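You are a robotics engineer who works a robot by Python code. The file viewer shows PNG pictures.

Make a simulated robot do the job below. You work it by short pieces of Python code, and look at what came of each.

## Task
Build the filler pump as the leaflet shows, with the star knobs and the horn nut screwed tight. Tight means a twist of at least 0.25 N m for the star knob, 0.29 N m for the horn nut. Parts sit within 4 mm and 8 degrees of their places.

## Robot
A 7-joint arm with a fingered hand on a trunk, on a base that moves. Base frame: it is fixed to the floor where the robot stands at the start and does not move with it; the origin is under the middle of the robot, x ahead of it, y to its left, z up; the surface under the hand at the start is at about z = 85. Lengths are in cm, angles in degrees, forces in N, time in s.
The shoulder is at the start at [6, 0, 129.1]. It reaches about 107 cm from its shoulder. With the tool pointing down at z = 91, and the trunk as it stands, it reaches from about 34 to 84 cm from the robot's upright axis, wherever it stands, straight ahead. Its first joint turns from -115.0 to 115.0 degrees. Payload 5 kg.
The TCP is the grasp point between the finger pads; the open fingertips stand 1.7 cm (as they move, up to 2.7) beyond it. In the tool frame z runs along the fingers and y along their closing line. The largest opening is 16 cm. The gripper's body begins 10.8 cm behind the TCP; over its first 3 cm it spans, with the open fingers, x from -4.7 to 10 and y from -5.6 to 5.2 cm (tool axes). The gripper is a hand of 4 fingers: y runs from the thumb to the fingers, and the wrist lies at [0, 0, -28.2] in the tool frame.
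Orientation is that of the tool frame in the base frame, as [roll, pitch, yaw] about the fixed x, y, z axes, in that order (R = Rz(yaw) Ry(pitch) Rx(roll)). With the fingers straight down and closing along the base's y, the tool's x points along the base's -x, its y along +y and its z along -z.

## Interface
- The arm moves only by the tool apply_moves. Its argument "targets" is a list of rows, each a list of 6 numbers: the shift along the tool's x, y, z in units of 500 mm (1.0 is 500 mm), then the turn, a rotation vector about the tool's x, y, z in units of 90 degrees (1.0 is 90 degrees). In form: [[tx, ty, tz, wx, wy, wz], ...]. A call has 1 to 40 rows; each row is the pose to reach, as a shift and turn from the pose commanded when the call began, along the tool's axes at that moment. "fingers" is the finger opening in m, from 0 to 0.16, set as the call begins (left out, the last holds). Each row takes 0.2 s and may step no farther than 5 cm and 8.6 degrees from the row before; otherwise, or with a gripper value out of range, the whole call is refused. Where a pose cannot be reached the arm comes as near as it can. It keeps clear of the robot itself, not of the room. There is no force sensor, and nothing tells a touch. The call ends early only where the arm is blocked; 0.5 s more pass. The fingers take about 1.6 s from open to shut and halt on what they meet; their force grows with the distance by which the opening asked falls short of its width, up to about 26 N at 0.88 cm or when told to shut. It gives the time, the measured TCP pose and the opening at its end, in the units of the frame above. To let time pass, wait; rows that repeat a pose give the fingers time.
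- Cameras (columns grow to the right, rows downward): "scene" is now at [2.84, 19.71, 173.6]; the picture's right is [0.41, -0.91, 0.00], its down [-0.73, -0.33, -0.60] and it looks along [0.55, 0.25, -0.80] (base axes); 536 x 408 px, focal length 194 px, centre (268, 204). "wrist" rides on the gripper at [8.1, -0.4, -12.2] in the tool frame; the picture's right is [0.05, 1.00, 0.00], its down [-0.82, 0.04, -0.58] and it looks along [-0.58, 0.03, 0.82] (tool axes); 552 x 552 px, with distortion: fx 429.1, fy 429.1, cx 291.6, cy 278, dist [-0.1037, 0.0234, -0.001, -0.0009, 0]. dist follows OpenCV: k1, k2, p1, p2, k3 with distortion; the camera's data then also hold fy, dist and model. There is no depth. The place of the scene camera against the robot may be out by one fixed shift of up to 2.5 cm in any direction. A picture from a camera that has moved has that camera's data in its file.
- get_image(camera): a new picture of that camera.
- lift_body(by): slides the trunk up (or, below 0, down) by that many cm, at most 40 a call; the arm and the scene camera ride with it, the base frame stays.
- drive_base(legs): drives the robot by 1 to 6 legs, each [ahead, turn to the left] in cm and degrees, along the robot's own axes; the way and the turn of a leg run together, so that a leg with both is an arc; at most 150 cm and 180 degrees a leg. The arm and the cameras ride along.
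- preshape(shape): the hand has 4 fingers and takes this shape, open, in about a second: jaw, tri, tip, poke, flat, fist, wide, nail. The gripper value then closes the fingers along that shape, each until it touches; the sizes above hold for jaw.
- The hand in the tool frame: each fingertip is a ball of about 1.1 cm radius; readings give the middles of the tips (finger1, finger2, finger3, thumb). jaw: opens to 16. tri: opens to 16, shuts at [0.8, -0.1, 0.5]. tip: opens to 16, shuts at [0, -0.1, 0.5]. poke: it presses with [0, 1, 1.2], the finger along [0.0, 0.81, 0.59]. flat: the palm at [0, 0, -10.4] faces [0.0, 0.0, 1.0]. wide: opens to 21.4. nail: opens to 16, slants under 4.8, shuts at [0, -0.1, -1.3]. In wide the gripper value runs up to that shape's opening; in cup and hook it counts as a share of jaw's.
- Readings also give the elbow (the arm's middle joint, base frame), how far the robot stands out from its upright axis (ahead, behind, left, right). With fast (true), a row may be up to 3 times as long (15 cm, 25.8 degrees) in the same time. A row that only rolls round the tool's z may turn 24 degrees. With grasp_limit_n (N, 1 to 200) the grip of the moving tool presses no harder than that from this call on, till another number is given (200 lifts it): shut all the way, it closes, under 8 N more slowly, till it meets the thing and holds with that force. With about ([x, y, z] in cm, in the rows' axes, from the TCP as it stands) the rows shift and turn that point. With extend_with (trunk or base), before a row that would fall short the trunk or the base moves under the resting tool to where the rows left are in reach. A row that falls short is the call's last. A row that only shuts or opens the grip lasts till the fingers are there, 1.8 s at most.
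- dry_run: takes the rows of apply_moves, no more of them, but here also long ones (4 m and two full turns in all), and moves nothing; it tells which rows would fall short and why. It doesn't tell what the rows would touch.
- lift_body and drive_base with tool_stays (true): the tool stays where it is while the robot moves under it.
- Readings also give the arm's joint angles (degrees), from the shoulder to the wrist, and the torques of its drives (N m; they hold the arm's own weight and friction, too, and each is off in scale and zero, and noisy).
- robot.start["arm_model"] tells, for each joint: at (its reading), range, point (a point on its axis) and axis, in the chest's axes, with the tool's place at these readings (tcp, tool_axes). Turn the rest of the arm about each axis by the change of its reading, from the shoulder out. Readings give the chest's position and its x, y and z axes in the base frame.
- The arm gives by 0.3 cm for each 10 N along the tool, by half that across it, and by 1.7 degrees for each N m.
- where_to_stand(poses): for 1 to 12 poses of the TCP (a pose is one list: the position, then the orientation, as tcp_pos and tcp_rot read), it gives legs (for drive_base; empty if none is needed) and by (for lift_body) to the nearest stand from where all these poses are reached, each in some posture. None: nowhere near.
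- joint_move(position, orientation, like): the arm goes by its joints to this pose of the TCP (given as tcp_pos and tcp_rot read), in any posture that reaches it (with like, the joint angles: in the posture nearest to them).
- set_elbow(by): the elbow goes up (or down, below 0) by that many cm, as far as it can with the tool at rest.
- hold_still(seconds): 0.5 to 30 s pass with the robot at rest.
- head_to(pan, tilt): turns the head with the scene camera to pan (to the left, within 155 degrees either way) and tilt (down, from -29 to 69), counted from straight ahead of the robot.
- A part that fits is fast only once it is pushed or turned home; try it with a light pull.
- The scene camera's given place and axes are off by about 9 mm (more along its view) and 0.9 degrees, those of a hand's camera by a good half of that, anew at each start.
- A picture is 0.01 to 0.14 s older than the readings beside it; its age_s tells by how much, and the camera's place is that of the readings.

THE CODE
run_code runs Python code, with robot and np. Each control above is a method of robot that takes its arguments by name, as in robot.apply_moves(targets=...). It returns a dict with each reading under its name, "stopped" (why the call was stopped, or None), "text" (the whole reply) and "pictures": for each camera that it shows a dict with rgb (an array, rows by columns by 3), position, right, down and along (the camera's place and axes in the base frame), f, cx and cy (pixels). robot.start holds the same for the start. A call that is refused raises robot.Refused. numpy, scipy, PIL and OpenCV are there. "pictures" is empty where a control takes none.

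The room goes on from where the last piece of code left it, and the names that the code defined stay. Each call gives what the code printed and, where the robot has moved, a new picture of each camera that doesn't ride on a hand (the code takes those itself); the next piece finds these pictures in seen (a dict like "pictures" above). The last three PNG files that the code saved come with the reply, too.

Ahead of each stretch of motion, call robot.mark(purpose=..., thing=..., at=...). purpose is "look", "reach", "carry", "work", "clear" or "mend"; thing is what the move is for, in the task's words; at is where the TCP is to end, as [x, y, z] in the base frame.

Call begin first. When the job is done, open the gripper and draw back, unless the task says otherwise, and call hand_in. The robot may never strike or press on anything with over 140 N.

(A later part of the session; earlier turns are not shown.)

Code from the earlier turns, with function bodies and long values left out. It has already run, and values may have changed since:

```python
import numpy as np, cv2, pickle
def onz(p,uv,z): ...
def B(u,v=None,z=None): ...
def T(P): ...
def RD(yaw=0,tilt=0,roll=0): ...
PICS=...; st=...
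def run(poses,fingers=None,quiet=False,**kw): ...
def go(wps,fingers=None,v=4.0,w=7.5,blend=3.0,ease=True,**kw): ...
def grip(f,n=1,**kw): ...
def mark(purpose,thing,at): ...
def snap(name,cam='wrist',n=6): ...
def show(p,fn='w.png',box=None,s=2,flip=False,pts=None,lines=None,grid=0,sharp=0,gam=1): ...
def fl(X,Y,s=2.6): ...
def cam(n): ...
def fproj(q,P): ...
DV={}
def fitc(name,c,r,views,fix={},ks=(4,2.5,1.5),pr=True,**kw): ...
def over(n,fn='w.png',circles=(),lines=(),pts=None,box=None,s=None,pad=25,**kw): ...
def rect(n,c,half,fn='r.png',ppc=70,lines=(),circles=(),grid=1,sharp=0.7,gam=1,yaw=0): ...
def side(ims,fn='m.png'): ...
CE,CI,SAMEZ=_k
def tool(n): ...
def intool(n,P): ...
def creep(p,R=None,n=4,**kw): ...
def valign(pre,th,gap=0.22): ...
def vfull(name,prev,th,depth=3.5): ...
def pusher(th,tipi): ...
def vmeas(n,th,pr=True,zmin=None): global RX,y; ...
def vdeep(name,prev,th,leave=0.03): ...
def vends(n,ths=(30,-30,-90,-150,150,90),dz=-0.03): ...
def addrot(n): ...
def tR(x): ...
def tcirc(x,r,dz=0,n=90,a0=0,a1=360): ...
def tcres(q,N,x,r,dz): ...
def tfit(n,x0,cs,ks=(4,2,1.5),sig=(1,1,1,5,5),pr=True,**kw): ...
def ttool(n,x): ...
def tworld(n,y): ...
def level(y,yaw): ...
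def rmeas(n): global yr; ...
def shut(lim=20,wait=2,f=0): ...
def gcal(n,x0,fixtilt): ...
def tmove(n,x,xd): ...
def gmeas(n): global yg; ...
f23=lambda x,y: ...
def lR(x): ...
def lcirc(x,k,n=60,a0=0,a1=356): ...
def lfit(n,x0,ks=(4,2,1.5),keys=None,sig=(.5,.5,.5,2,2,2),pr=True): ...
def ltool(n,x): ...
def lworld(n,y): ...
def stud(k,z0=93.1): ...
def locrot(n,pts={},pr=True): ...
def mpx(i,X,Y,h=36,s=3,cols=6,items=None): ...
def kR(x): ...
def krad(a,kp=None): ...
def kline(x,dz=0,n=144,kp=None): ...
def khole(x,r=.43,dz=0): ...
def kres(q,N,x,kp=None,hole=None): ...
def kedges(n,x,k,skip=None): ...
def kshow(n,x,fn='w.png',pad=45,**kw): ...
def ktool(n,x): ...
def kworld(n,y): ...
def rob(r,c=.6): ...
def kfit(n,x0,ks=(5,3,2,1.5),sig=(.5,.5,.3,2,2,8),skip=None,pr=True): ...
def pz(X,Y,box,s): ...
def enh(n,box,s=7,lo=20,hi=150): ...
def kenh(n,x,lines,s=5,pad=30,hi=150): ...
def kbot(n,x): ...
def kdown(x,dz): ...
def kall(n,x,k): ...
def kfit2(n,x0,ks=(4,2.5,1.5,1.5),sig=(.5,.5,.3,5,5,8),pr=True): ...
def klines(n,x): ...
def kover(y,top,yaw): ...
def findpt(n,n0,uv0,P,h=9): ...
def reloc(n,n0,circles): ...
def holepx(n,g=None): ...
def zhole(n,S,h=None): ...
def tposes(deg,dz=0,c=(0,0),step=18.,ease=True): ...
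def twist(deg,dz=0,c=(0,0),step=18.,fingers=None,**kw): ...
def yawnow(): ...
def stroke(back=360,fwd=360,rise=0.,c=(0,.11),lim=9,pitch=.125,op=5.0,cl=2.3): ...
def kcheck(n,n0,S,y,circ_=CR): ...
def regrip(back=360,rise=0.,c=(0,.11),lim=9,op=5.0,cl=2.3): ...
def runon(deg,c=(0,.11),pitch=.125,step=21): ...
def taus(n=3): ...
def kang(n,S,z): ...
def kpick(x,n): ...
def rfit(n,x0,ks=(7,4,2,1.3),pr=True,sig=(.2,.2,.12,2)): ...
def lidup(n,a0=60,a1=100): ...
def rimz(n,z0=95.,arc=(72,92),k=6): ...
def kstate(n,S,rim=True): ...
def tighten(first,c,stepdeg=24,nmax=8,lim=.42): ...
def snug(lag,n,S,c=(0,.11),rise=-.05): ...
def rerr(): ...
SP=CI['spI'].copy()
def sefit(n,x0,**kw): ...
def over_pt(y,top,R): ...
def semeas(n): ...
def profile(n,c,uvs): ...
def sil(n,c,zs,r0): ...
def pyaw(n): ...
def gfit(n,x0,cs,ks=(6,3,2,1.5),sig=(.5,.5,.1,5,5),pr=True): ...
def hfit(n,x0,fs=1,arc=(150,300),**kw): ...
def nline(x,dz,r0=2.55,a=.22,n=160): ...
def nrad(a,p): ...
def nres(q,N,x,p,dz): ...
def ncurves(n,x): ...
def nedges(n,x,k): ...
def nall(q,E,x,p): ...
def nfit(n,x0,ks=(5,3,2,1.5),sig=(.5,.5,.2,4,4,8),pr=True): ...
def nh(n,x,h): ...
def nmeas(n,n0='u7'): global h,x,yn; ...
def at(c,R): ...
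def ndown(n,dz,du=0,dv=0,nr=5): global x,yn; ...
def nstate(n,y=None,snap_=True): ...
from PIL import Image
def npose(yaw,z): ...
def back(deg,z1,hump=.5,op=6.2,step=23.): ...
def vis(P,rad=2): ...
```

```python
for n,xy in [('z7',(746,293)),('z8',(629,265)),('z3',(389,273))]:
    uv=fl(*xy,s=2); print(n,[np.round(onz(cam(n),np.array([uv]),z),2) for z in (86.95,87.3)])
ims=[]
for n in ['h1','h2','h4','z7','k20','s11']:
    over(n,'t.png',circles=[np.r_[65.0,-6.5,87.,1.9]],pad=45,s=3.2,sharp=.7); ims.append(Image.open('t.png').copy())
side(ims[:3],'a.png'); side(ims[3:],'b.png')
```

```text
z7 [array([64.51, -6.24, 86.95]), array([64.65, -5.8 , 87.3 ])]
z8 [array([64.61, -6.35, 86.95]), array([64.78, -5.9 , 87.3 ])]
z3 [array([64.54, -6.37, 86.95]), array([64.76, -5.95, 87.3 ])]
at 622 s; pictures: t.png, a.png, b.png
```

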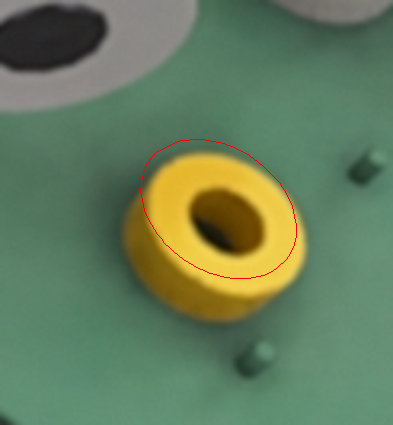

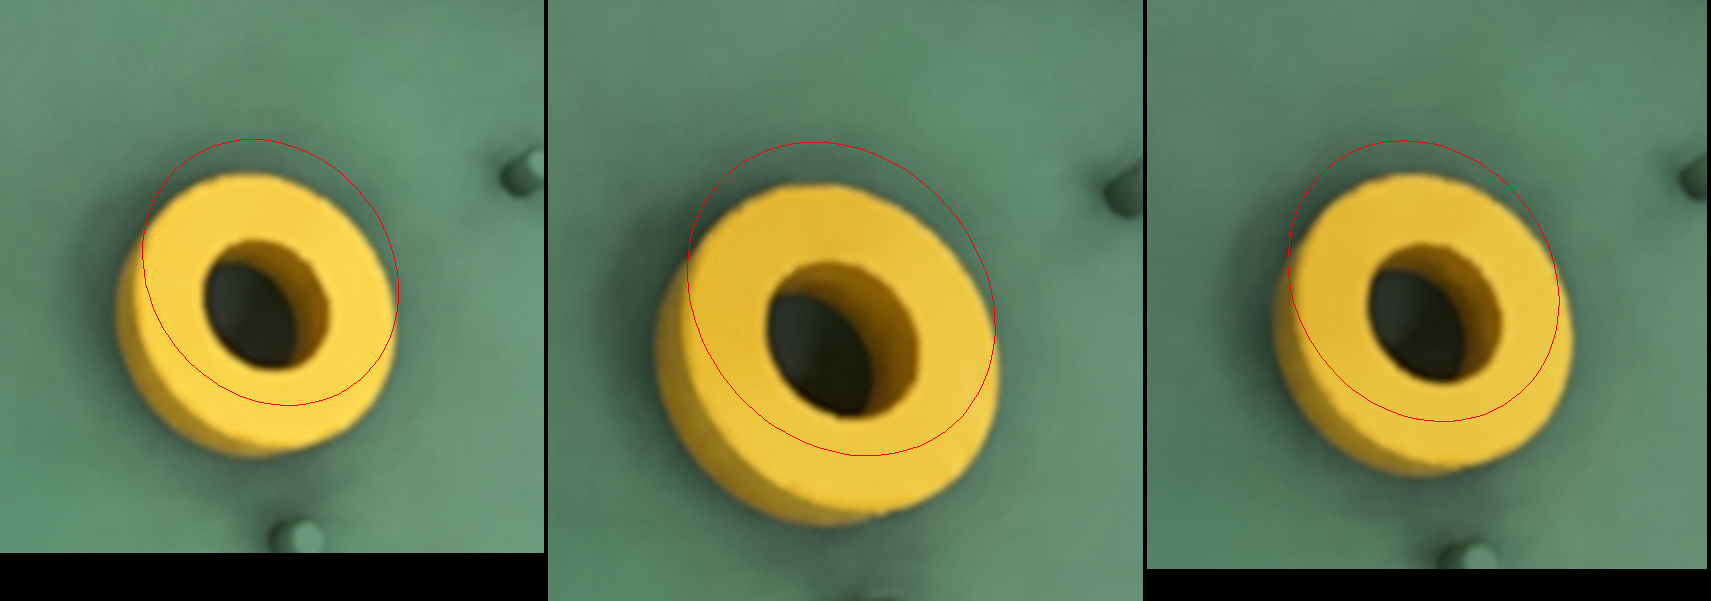

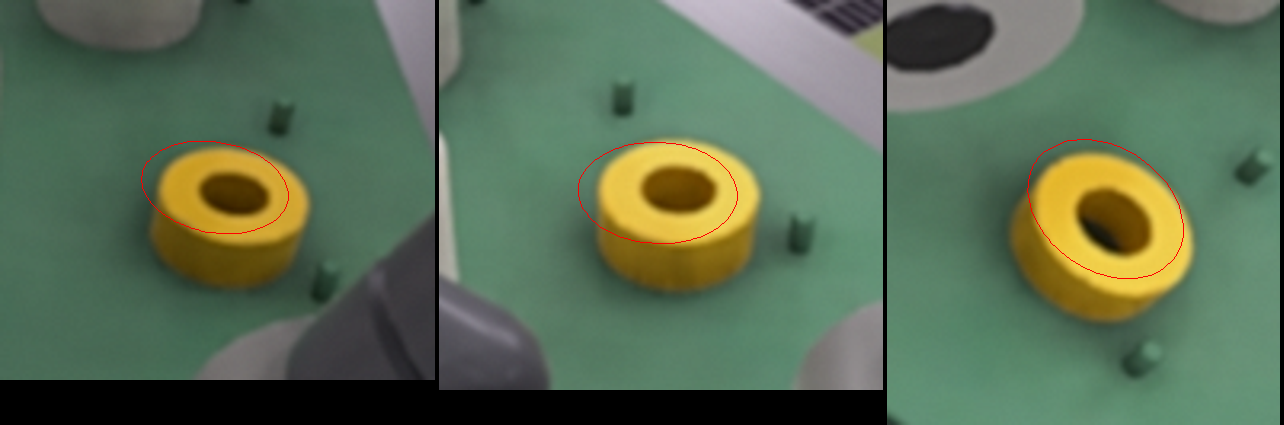

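```python
V={n:None for n in ['h1','h2','h4','s11','k20','z7']}
fitc('colI',[64.6,-6.2,87.05],.93,V,ks=(7,4,2.5,1.5),ch=(1,1,0),sign=0)
fitc('colO',CI['colI'][:3],1.95,V,ks=(4,2.5,1.5),ch=(1,.5,-1),sign=0)
fitc('colI2',CI['colI'][:3],.93,{n:None for n in ['h1','h2','h4']},fix=dict(z=87.05),ch=(1,1,0))
fitc('colO2',CI['colI'][:3],1.95,{n:None for n in ['h1','h2','h4']},fix=dict(z=87.05),ch=(1,1,0))
c=CI['colO']
ims=[]
for n in ['h2','s11','k20']:
    over(n,'t.png',circles=['colI','colO',np.r_[c[:2],85.45,c[3]]],pad=25,s=4.2,sharp=.7); ims.append(Image.open('t.png').copy())
side(ims,'a.png')
rect('h1',[66,-8,85.45],9,'b.png',ppc=55,circles=[np.r_[c[:2],85.45,c[3]]])
```

```text
colI [64.617, -6.145, 87.08, 0.917] {'h1': (11, 21, 0.87), 'h2': (10, 20, 0.89), 'h4': (89, 89, 0.13), 's11': (66, 89, 0.6), 'k20': (89, 89, 0.24), 'z7': (63, 89, 0.55)}
colO [64.621, -6.138, 87.038, 1.922] {'h1': (8, 18, 1.03), 'h2': (10, 16, 0.65), 'h4': (88, 89, 0.12), 's11': (87, 89, 0.55), 'k20': (88, 89, 0.22), 'z7': (70, 89, 0.44)}
colI2 [64.61, -6.154, 87.05, 0.923] {'h1': (10, 20, 0.79), 'h2': (9, 21, 0.99), 'h4': (89, 89, 0.08)}
colO2 [64.617, -6.131, 87.05, 1.917] {'h1': (8, 21, 1.1), 'h2': (10, 16, 0.66), 'h4': (88, 89, 0.1)}
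at 622 s; pictures: t.png, a.png, b.png
```

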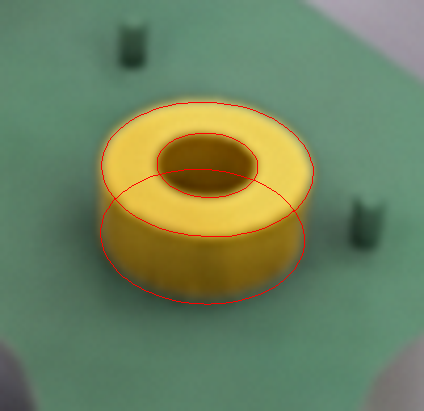

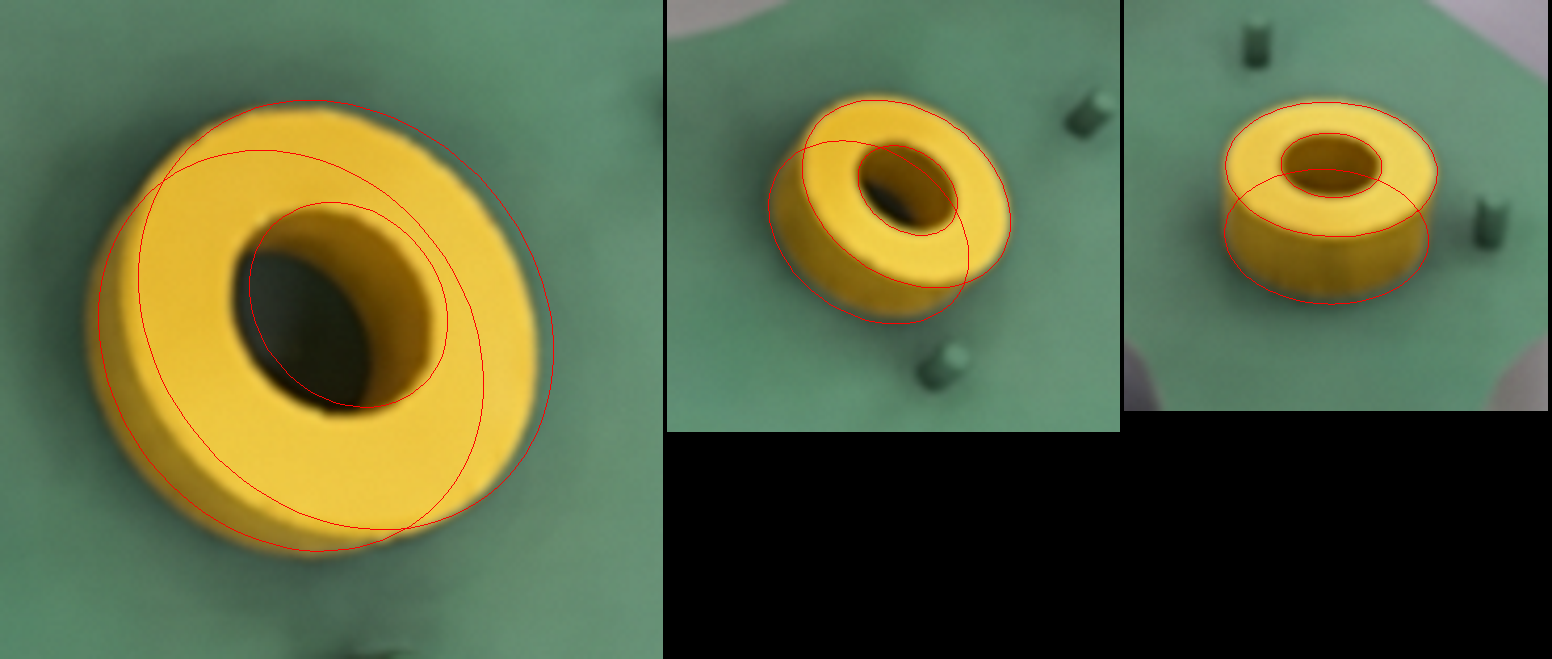

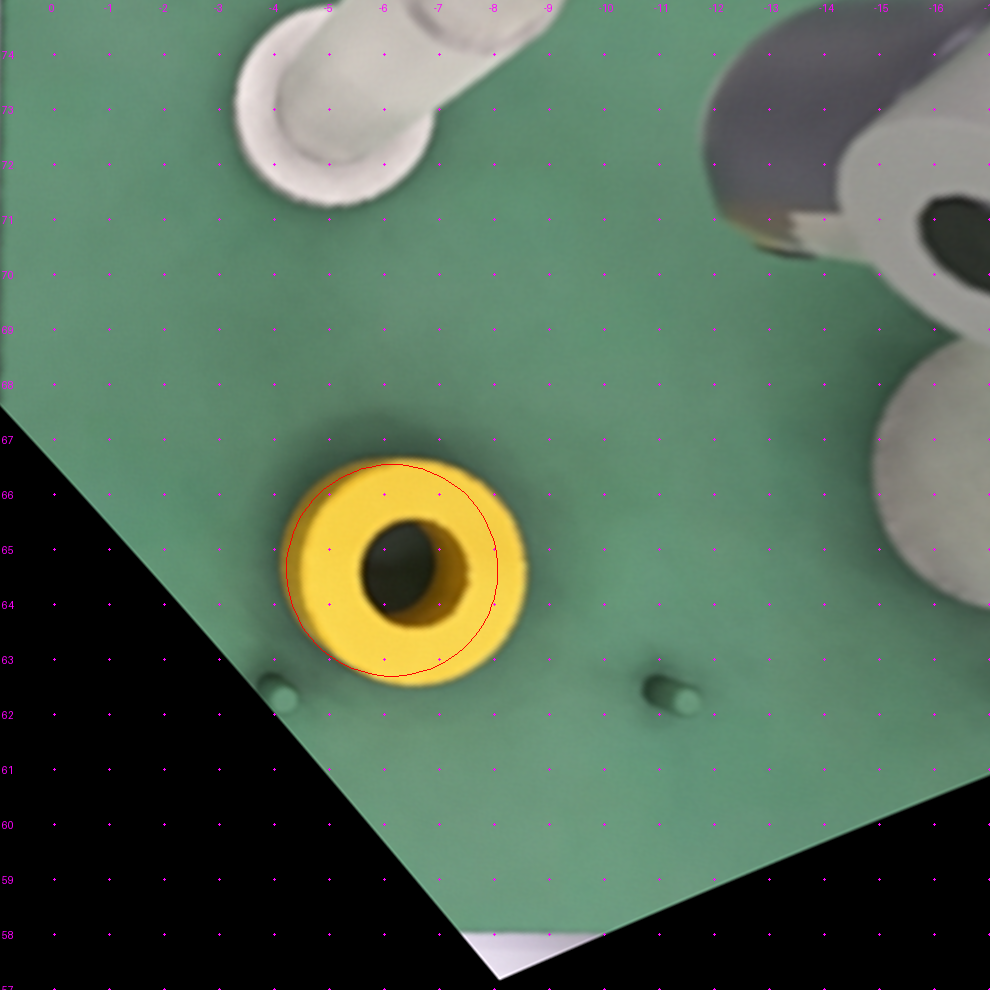

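```python
COL=np.array([64.65,-6.10,87.0])
mark('clear','horn nut',st.p+[0,0,5])
y=yawnow()
p,R=npose(y+1.7,st.p[2]+.05)
run([(p,R)],fingers=6.3,quiet=True); grip(6.3,n=1,quiet=True); print(st.last['fingertips'])
x,lag=nstate('z9')
Rc=RD(-95,0,2)
pc=B(COL[0],COL[1],91.5)-Rc@np.array([0,-.1,0])
mark('reach','yellow collar',pc)
d=np.array([np.cos(np.radians(y)),np.sin(np.radians(y))])
W=[(B(SP[0],SP[1],102.5),R),(B(SP[0]+8*d[0],SP[1]+8*d[1],103.5),RD(-103)),(B(COL[0]+.6,COL[1]+2,98),RD(-97,0,1.5)),(pc,Rc)]
r=go(W,fingers=6.0,v=3.5)
snap('y1'); over('y1','a.png',circles=[np.r_[COL,1.92],np.r_[COL,.93]],box=(0,0,552,552),s=2)
```

```text
[[3.02, 4.28, 0.58], [0.01, 4.16, 0.63], [-2.97, 4.15, 0.59], [0.01, -4.56, 0.43]]
nut z9 [ 73.8   13.83  97.58  -0.65   0.06 -84.89] score 105 in tool [-0.12  0.01 -0.02] lag -3.1 tool z 97.56
t=626.9 T [64.7  -6.23 91.3 ] err [-0.05 -0.12 -0.2 ] rot err [ 0.1  -0.01 -0.1 ] w 6.02 stop None
   q [  0.8  39.4 -10.7 127.7  29.9  16.3 -66.6] tau [  0.82 -21.22  -1.53  -3.96   0.06  -0.14  -0.1 ]
at 627 s; pictures: scene, a.png
```

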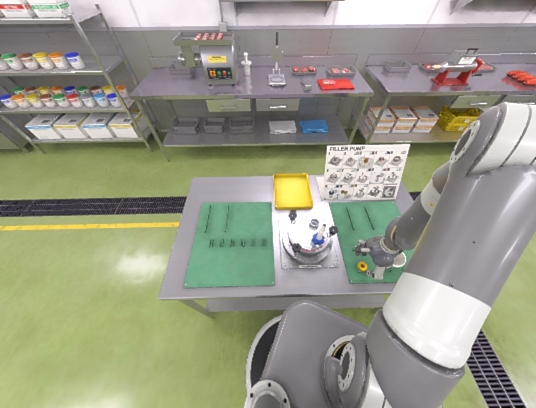

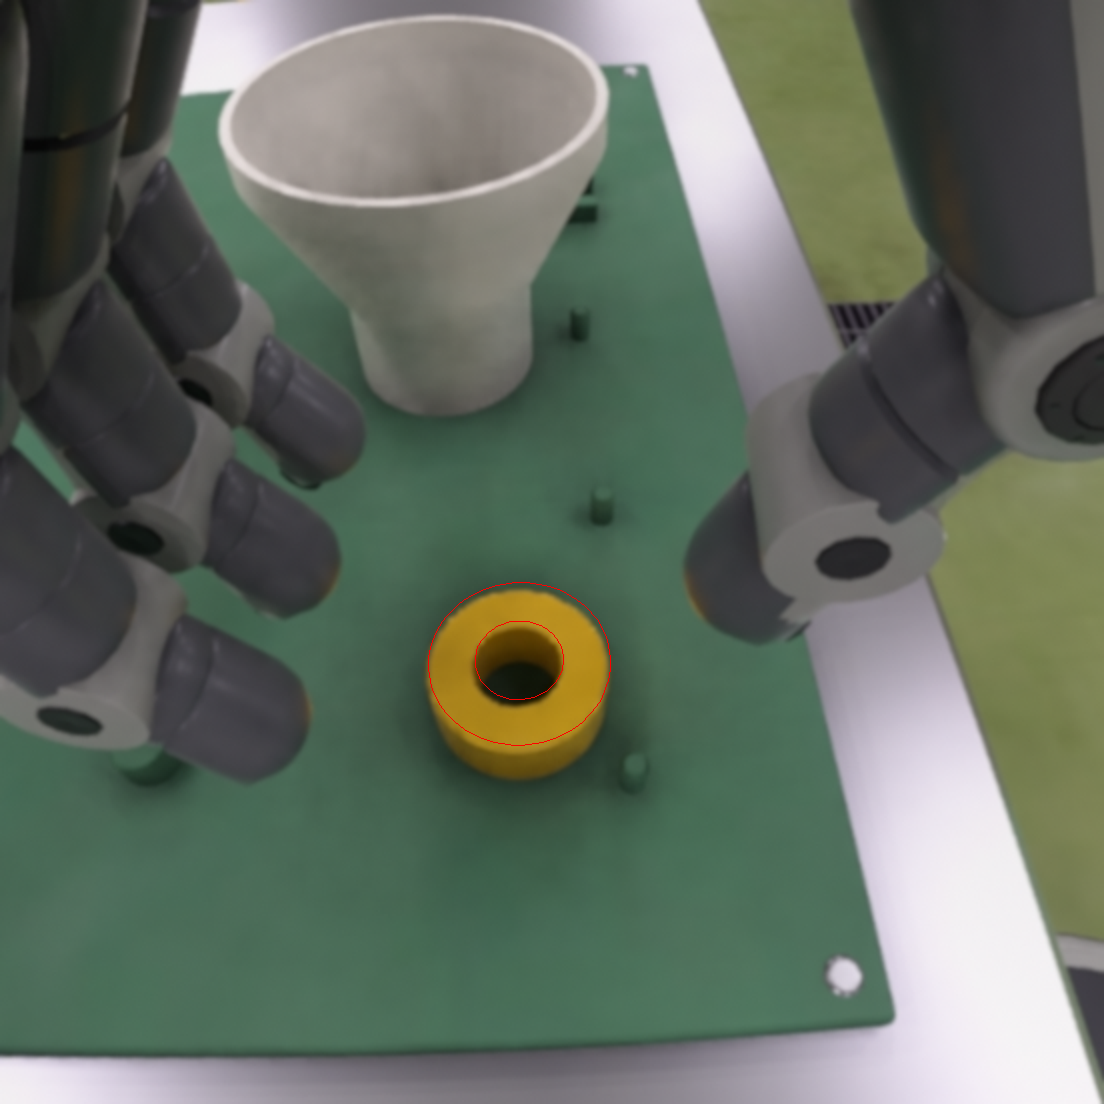

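```python
CO,CH,CT=1.92,.93,1.55
def cfit(n,x0,**kw):
    return gfit(n,x0,[(CO,0,[(-75,75),(105,255)],dict(ch=(1,1,0),sign=0)),(CH,0,None,dict(ch=(1,1,0),sign=0)),(CO,-CT,[(125,235)],dict(ch=(1,0,-1),sign=0))],**kw)
x=cfit('y1',np.r_[64.65,-5.9,87.0,0,0],sig=(.5,.5,.02,.3,.3))
x=cfit('y1',x,sig=(.5,.5,.5,.3,.3),ks=(2,1.5))
fitc('cI',x[:3],.93,{'y1':None},fix=dict(z=87.0),ch=(1,1,0)); fitc('cO',x[:3],1.92,{'y1':None},fix=dict(z=87.0),ch=(1,1,0))
fitc('cB',np.r_[x[:2],85.45],1.92,{'y1':[(20,160)]},fix=dict(u=CI['cO'][0],v=CI['cO'][1],r=CI['cO'][3]),ch=(1,0,-1))
over('y1','a.png',lines=[tcirc(x,CO),tcirc(x,CH),tcirc(x,CO,-CT,a0=10,a1=160)],sharp=.7,s=6)
fitc('hR',[66.47,-17.55,93.7],4.5,{'y1':None,'z7':[(0,180)],'k20':None,'c8':None},ks=(6,3,2))
over('y1','b.png',circles=['hR',np.r_[CI['hR'][:2],85.45,2.55]],sharp=.7,s=5)
print(intool('y1',x[:3]))
```

```text
fit y1 [64.692, -5.956, 86.954, -0.365, 0.111] [(74, 0.54), (89, 0.18), (27, 0.24)]
fit y1 [64.695, -6.015, 86.807, -0.455, 0.136] [(74, 0.35), (89, 0.27), (27, 0.11)]
cI [64.693, -5.932, 87.0, 0.92] {'y1': (89, 89, 0.13)}
cO [64.686, -5.898, 87.0, 1.901] {'y1': (86, 89, 0.19)}
cB [64.686, -5.898, 85.562, 1.901] {'y1': (35, 35, 0.06)}
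hR [66.488, -17.171, 93.62, 4.343] {'y1': (50, 65, 0.49), 'z7': (33, 44, 0.44), 'k20': (33, 52, 0.7), 'c8': (52, 72, 0.56)}
[-0.03 -0.07  4.45]
at 627 s; pictures: a.png, b.png
```

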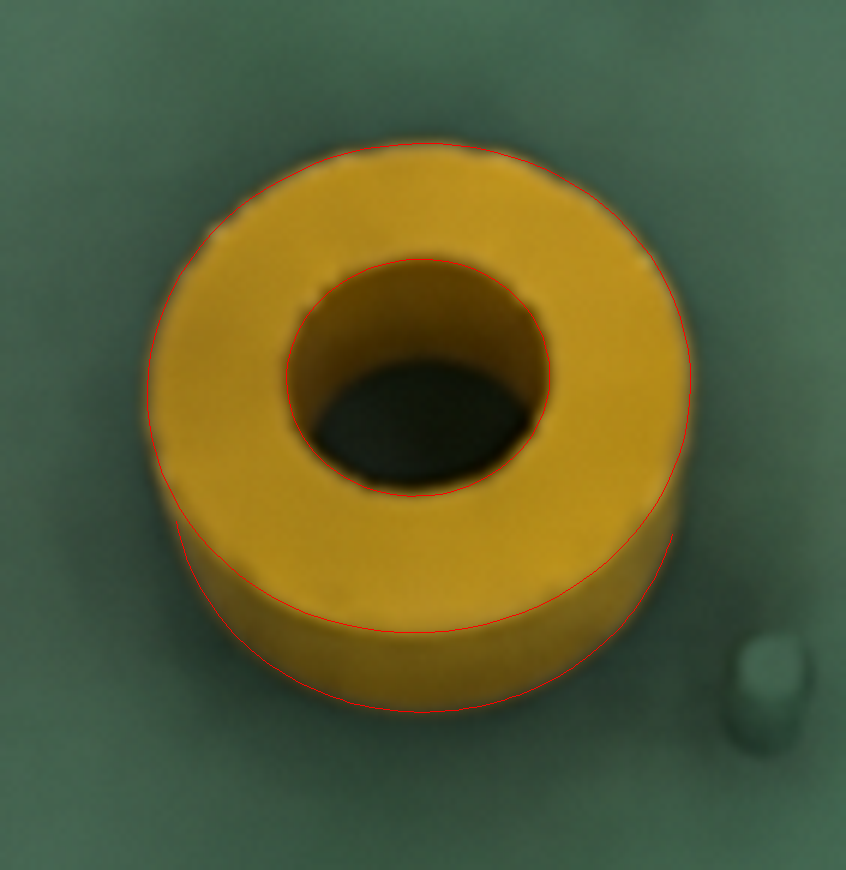

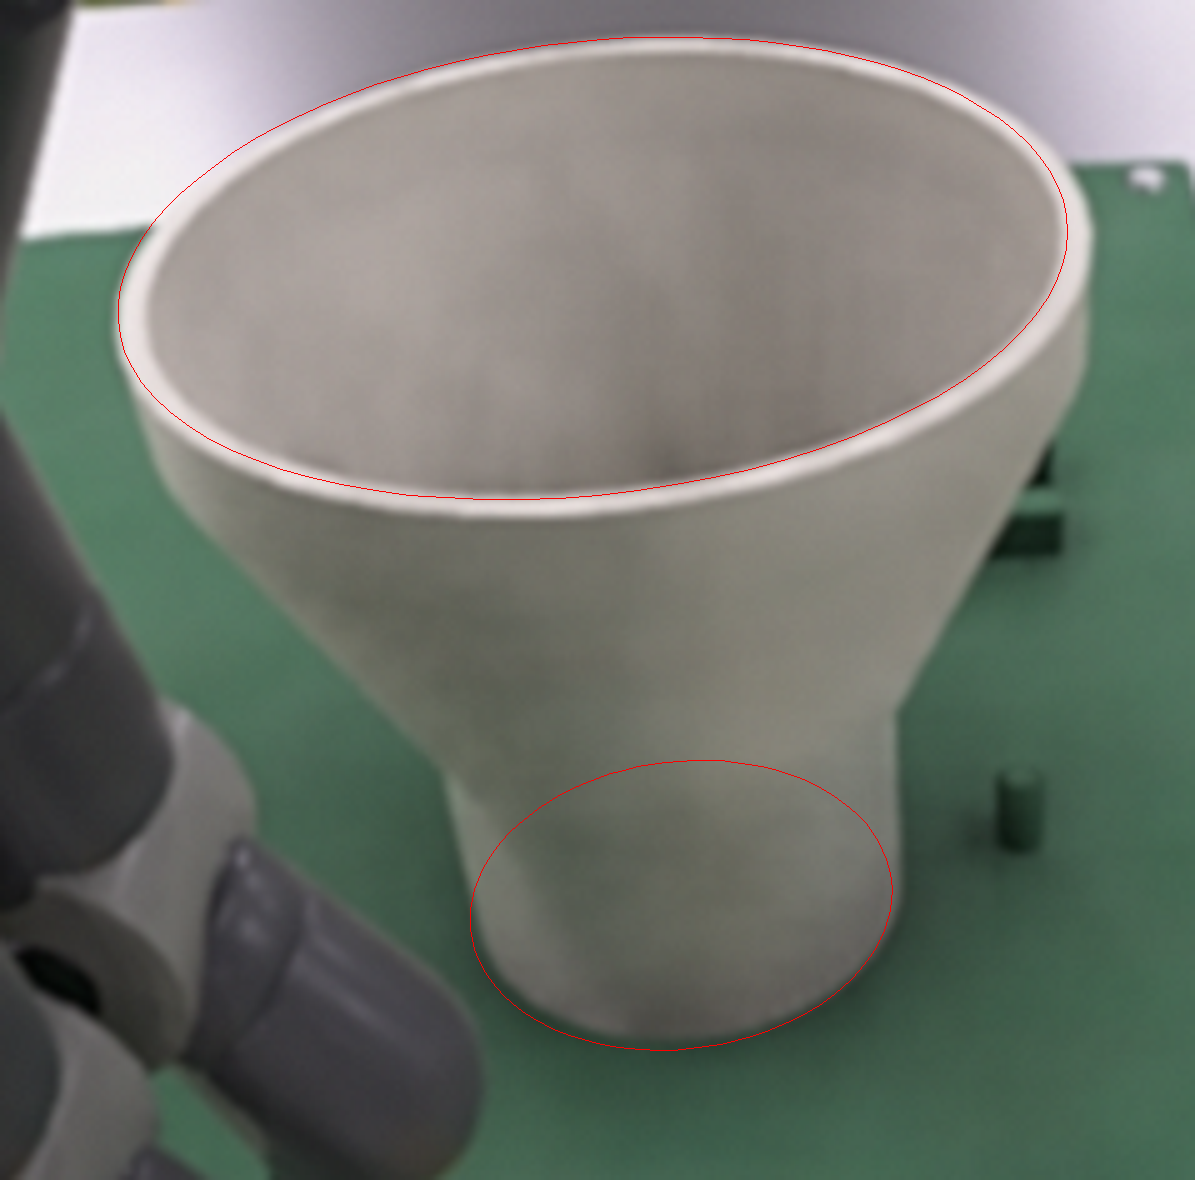

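```python
CO,CH,CT=1.90,.92,1.47
COL=np.array([64.69,-5.96,86.95])
pg=B(COL[0],COL[1],87.33)-Rc@np.array([0,-.05,0])
mark('reach','yellow collar',pg)
r=go([(pg,Rc)],fingers=5.2,v=2.0)
snap('y2'); x=cfit('y2',np.r_[COL,0,0],sig=(.5,.5,.05,.3,.3)); print(intool('y2',x[:3]),r['fingertips'])
over('y2','a.png',lines=[tcirc(x,CO),tcirc(x,CH)],pad=110,s=3.5)
```

```text
t=628.0 T [64.55 -6.11 87.41] err [-0.18 -0.15  0.08] rot err [ 0.03  0.3  -0.1 ] w 5.18 stop None
   q [  4.5  45.1  -6.5 125.7  32.3  11.  -66.7] tau [  0.01 -18.56  -0.63  -3.23   0.02   0.     0.  ]
fit y2 [64.601, -6.024, 87.158, -0.172, 0.007] [(74, 0.32), (89, 0.43), (27, 0.06)]
[0.   0.17 0.43] [[3.04, 3.57, 0.54], [0.13, 3.59, 0.55], [-3.02, 3.62, 0.64], [0.05, -3.61, 0.4]]
at 628 s; pictures: scene, a.png
```

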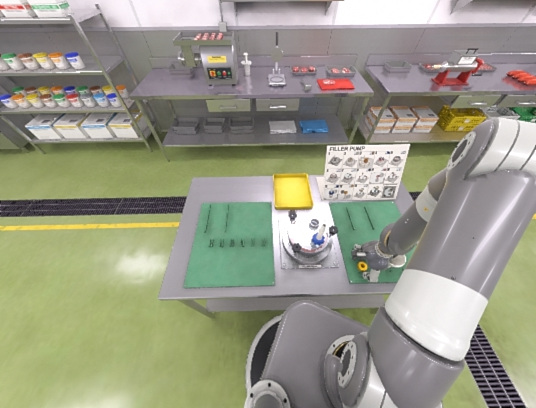

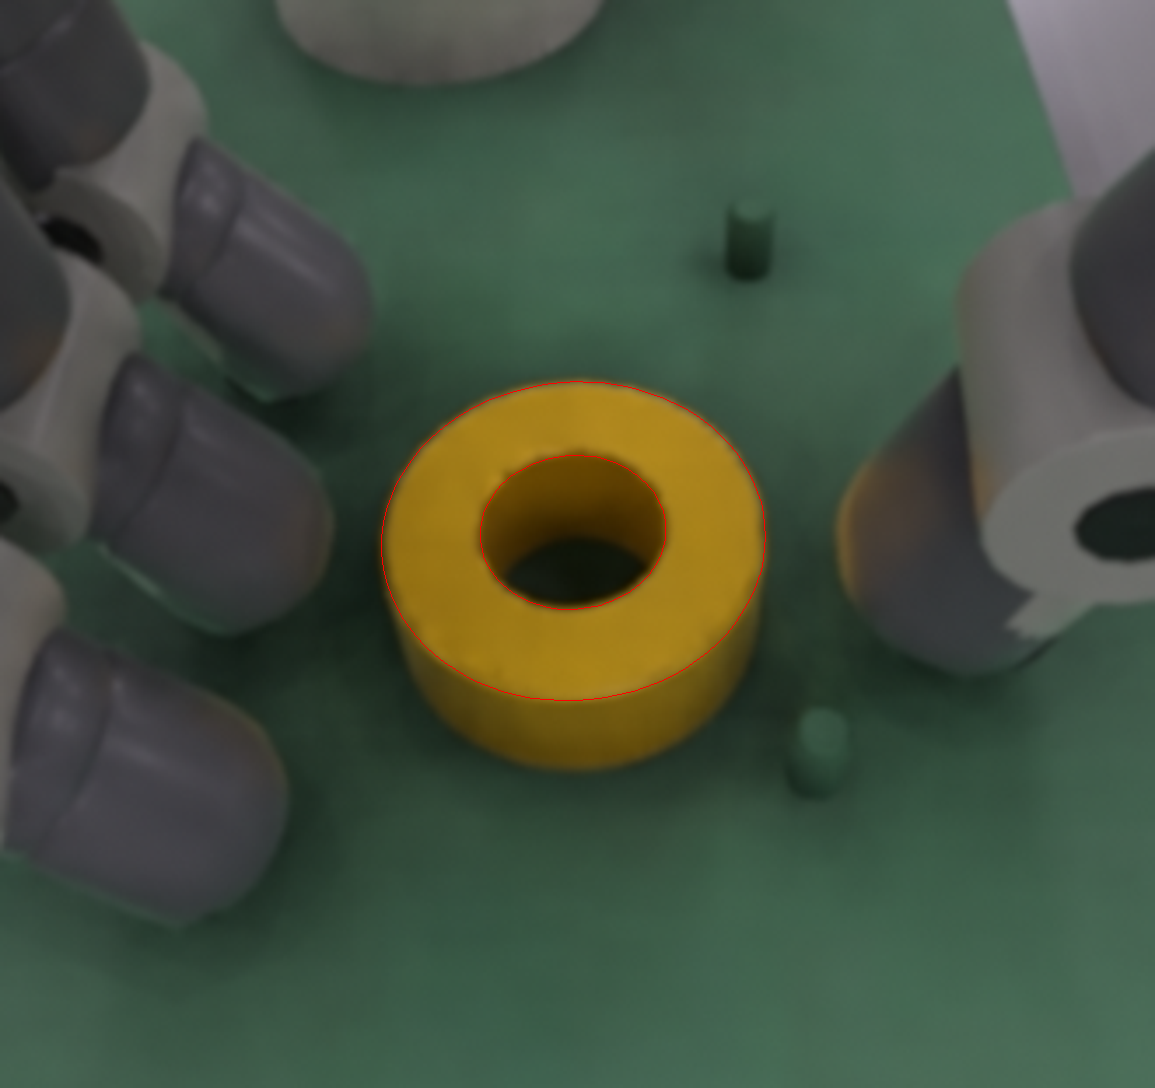

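```python
pg=st.p+st.R@np.array([0,.15,0])+np.array([0,0,-.36])
mark('reach','yellow collar',pg)
r=creep(pg,n=2)
snap('y3'); x=cfit('y3',np.r_[COL,0,0],sig=(.5,.5,.05,.3,.3)); print(intool('y3',x[:3]),r['fingertips'], tool('y3')[0])
over('y3','a.png',lines=[tcirc(x,CO),tcirc(x,CH)],pad=110,s=3.5)
```

```text
t=628.8 T [64.8  -6.21 87.44] err [-0.09 -0.23  0.46] rot err [ 0.09  1.   -0.2 ] w 5.33 stop None
   q [  2.7  45.5  -8.  124.9  31.8  12.5 -66.1] tau [  0.19 -15.78  -1.06  -3.29   0.1   -0.37   0.01]
fit y3 [64.746, -6.028, 87.103, -0.075, -0.037] [(72, 0.28), (89, 0.45), (27, 0.07)]
[0.01 0.03 0.35] [[3.05, 3.74, 0.55], [0.13, 3.59, 0.55], [-3.02, 3.62, 0.64], [0.01, -3.87, 0.38]] [64.7  -6.03 87.46]
at 629 s; pictures: scene, a.png
```

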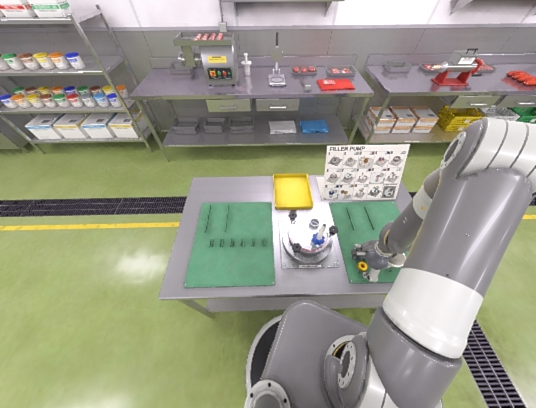

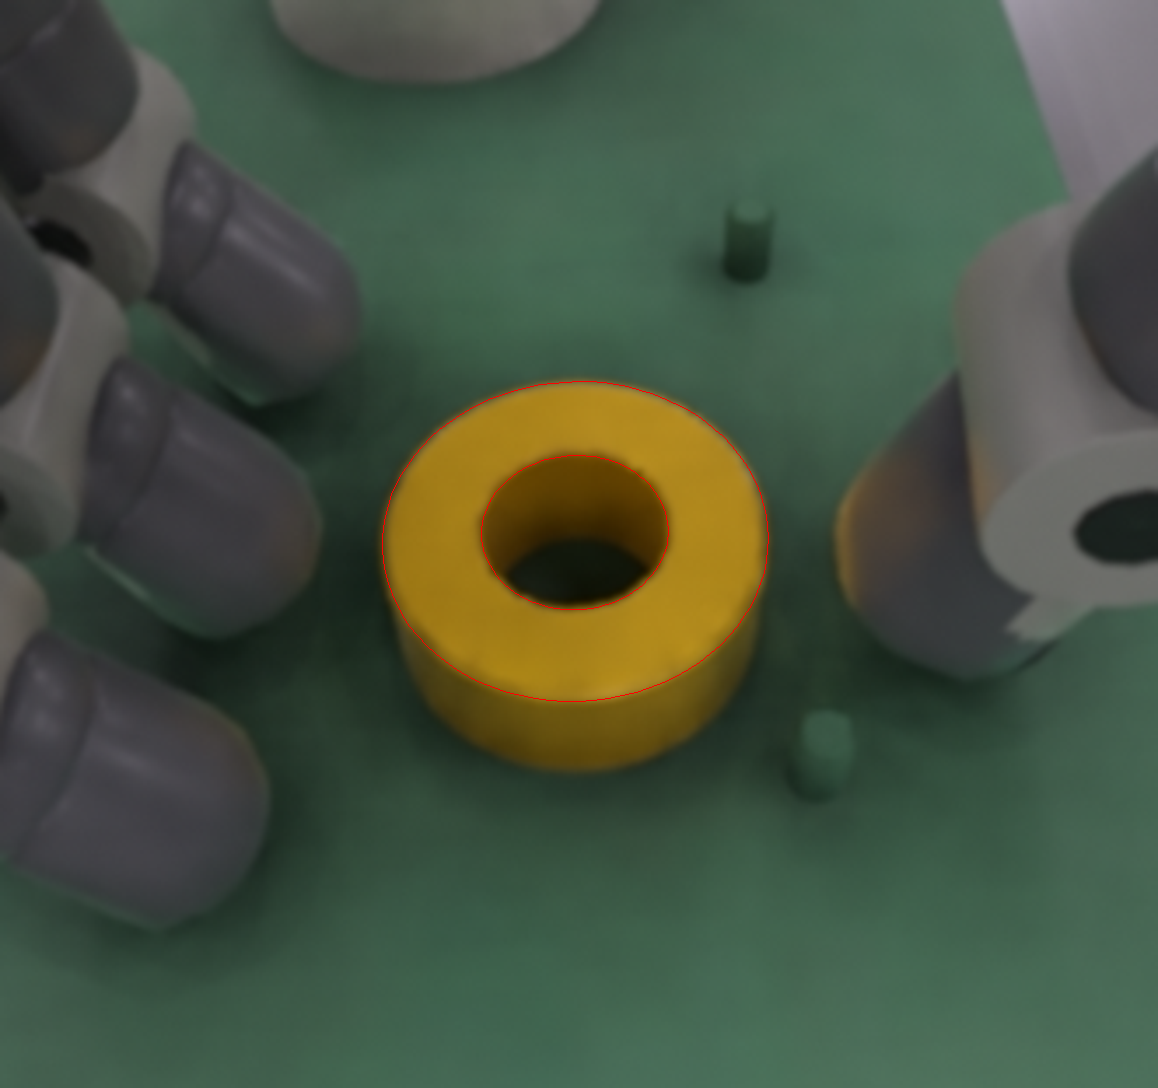

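```python
mark('reach','yellow collar',st.p+[0,0,.3])
r=run([(st.p+[0,0,.3],st.R)],fingers=2.8,grasp_limit_n=8)
r=grip(2.8,n=1,quiet=True); print(r['gripper_width'],r['fingertips'],r['tcp_pos'])
snap('y4'); x=cfit('y4',np.r_[COL[:2],87.1,0,0],sig=(.5,.5,.1,3,3)); print(ttool('y4',x), tool('y4')[0])
over('y4','a.png',lines=[tcirc(x,CO),tcirc(x,CH)],pad=110,s=3.5)
```

```text
t=629.4 T [64.57 -6.01 87.45] err [-0.32 -0.03  0.17] rot err [0.09 1.   0.  ] w 3.58 stop None
   q [  3.   45.3  -7.7 125.4  31.8  12.2 -66.1] tau [ -0.72 -19.67   0.97  -5.08   0.31  -0.59  -0.01]
3.49 [[2.95, 2.3, 0.49], [0.02, 2.54, 0.6], [-3.04, 2.28, 0.5], [0.03, -3.04, 0.31]] [61.91, 19.43, 87.5]
fit y4 [64.541, -5.868, 86.937, 0.088, 1.063] [(66, 0.35), (89, 0.34), (27, 0.06)]
(array([-0.02, -0.11,  0.27]), array([ 0.  ,  0.04, -1.  ])) [64.64 -5.86 87.21]
at 630 s; pictures: scene, a.png
```

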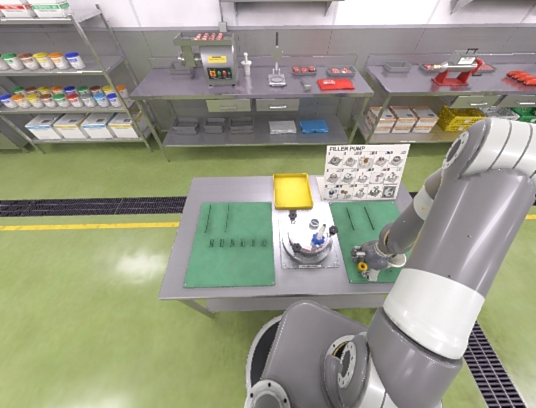

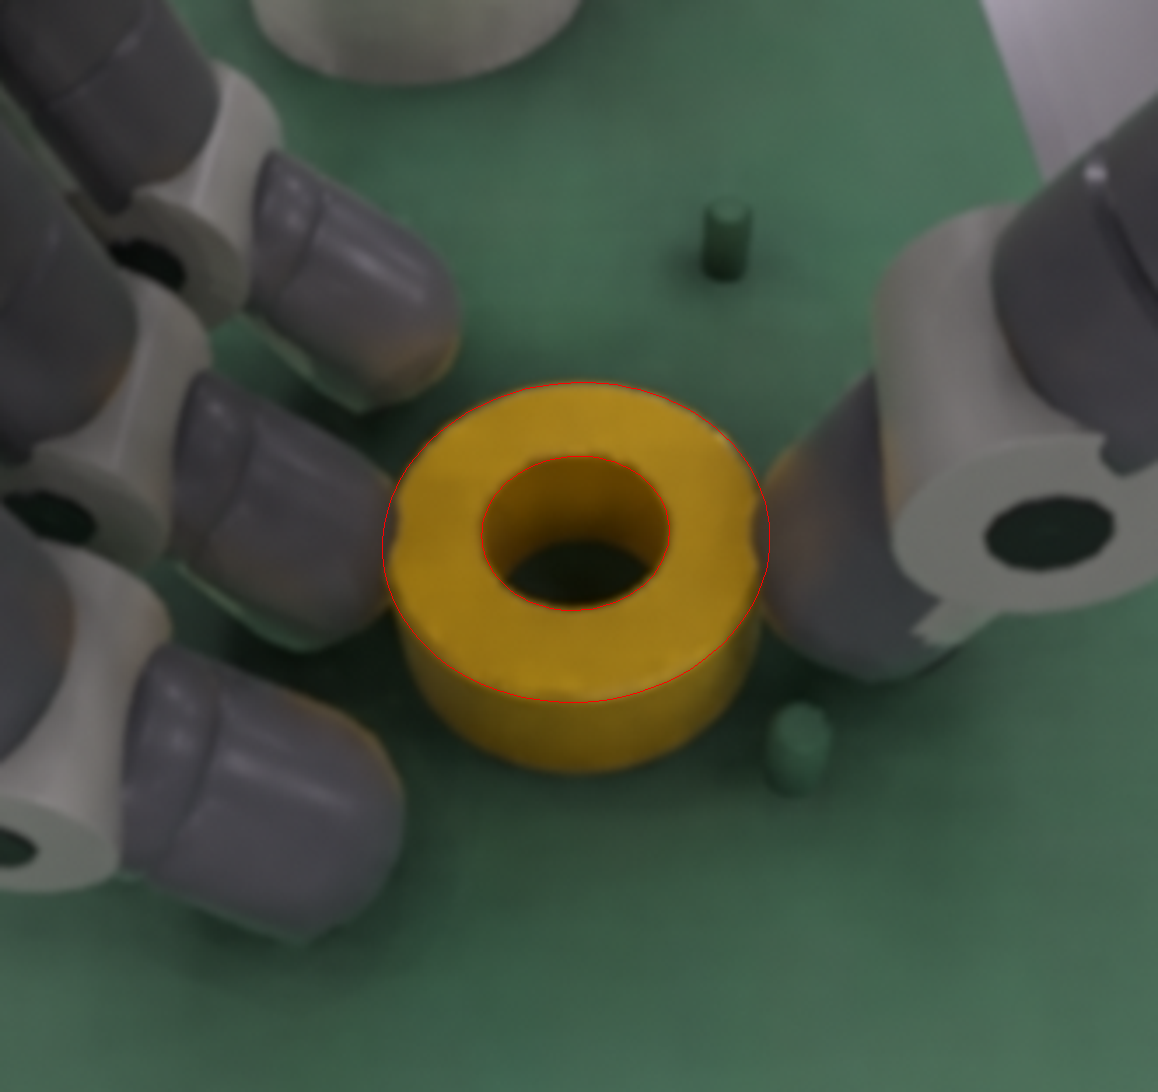

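```python
mark('carry','yellow collar',B(SP[0],SP[1],110.6))
r=go([(st.p+[0,0,3.0],st.R)],v=1.2)
print(r['gripper_width'],r['fingertips'])
snap('y5'); y0=(np.array([-.02,-.11,.27]),np.array([0,.04,-1.]))
x=cfit('y5',tworld('y5',y0),sig=(.5,.5,.2,5,5)); yc=ttool('y5',x); print(yc)
over('y5','a.png',lines=[tcirc(x,CO),tcirc(x,CH),tcirc(x,CO,-CT,a0=10,a1=160)],pad=110,s=3.5)
```

```text
t=631.4 T [64.88 -6.02 90.24] err [-0.01 -0.04 -0.04] rot err [ 0.1  -0.01 -0.1 ] w 3.23 stop None
   q [  2.1  41.   -8.8 127.3  30.3  14.2 -65.7] tau [  0.3  -21.55  -1.61  -4.08  -0.04   0.06  -0.02]
3.23 [[3.07, 2.18, 0.5], [-0.03, 2.56, 0.67], [-2.98, 2.09, 0.48], [0.07, -2.93, 0.29]]
fit y5 [64.731, -5.857, 89.908, 0.114, 1.404] [(63, 0.39), (89, 0.42), (27, 0.09)]
(array([-0.03, -0.  ,  0.33]), array([ 0.  ,  0.06, -1.  ]))
at 631 s; pictures: scene, a.png
```

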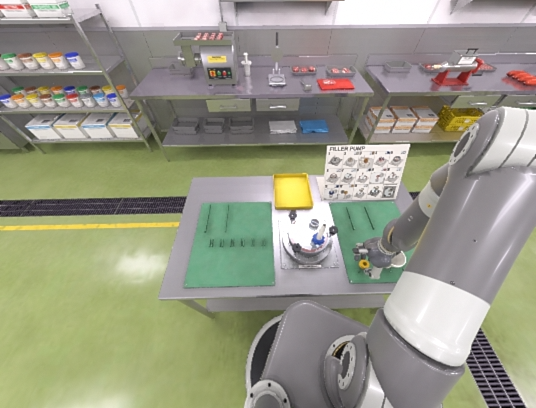

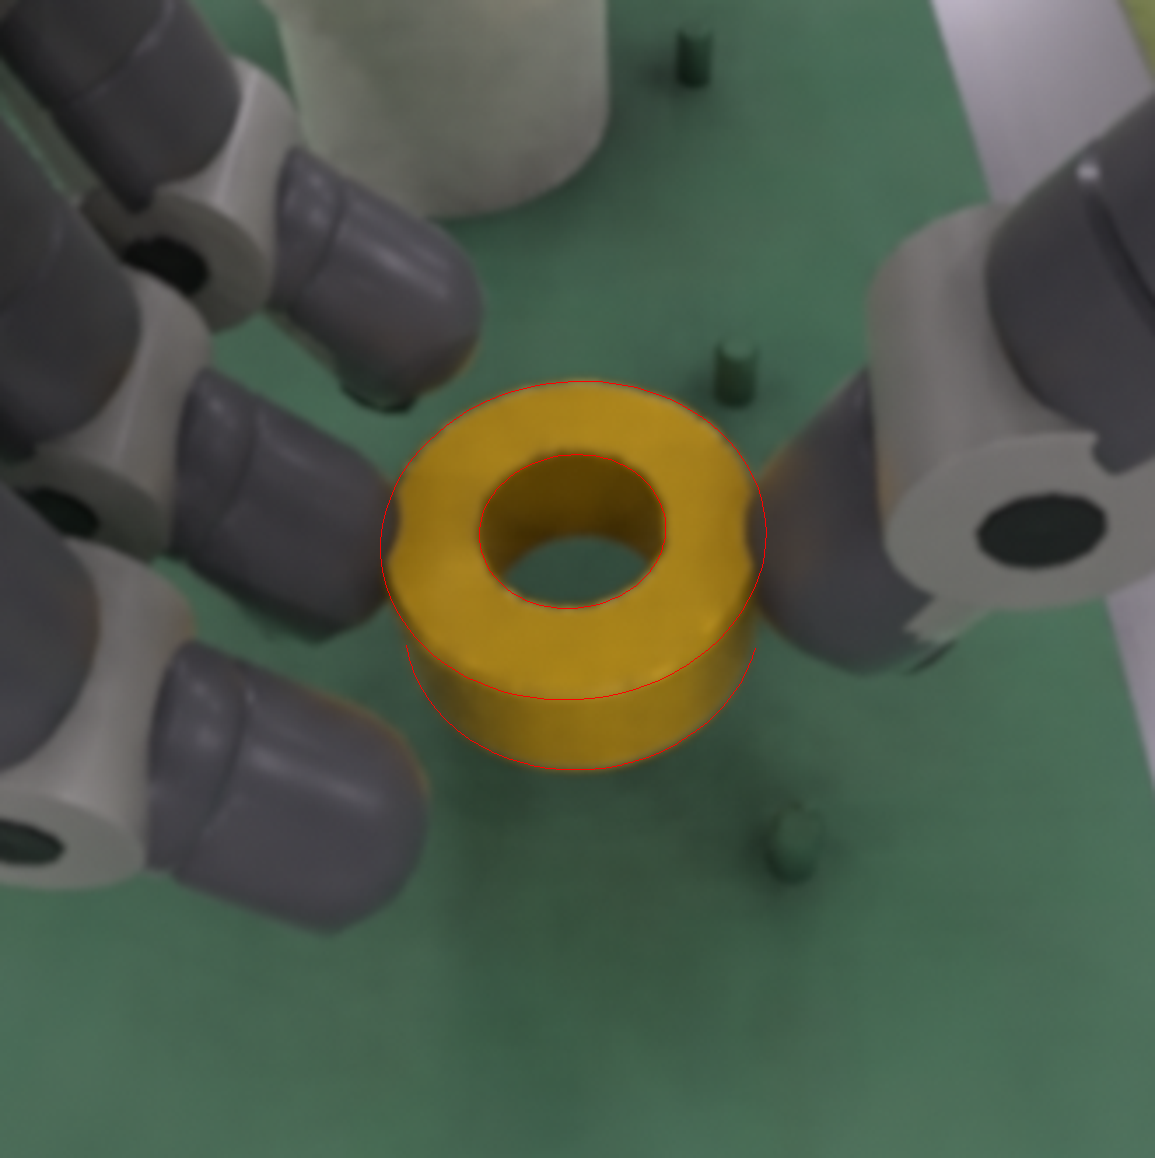

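```python
Rl=level(yc,-90)
ph=over_pt(yc[0],np.r_[SP[:2],107.87+CT+2.6],Rl)
mark('carry','yellow collar',ph)
t0=T(st.p)
W=[(B(t0[0]+.5,t0[1]+1.5,99),st.R),(B(70,5.5,111.5),Rl),(ph+[0,0,.8],Rl),(ph,Rl)]
r=go(W,v=3.5)
print(r['gripper_width'],r['fingertips'])
snap('y6'); locrot('y6')
x=cfit('y6',tworld('y6',yc),sig=(.5,.5,.2,5,5)); print(ttool('y6',x))
over('y6','a.png',lines=[tcirc(x,CO),tcirc(x,CH),tcirc(x,CO,-CT,a0=10,a1=160)],circles=[np.r_[SP[:2],107.87,.72],np.r_[SP[:2],103.75,1.1],np.r_[SP[:2],97.56,2.29]],pad=70,s=3.5)
show('y6','b.png',flip=True)
```

```text
t=634.3 T [ 73.57  13.86 112.2 ] err [-0.22 -0.05 -0.07] rot err [-0.15  0.32 -0.1 ] w 3.22 stop None
   q [-42.9  12.5 -24.6 125.5  -3.9  46.9 -24.6] tau [  0.37 -14.88  -1.   -10.91   0.01  -0.3   -0.02]
3.22 [[3.07, 2.18, 0.5], [-0.03, 2.56, 0.67], [-2.98, 2.09, 0.48], [0.07, -2.93, 0.29]]
dv y6 [ 0.03 -0.03  0.1  -0.01 -0.03 -0.04]
fit y6 [73.665, 13.934, 111.852, -0.349, -0.651] [(64, 0.41), (89, 0.21), (27, 0.23)]
(array([-0.05,  0.01,  0.35]), array([ 0.  ,  0.04, -1.  ]))
at 634 s; pictures: scene, a.png, b.png
```

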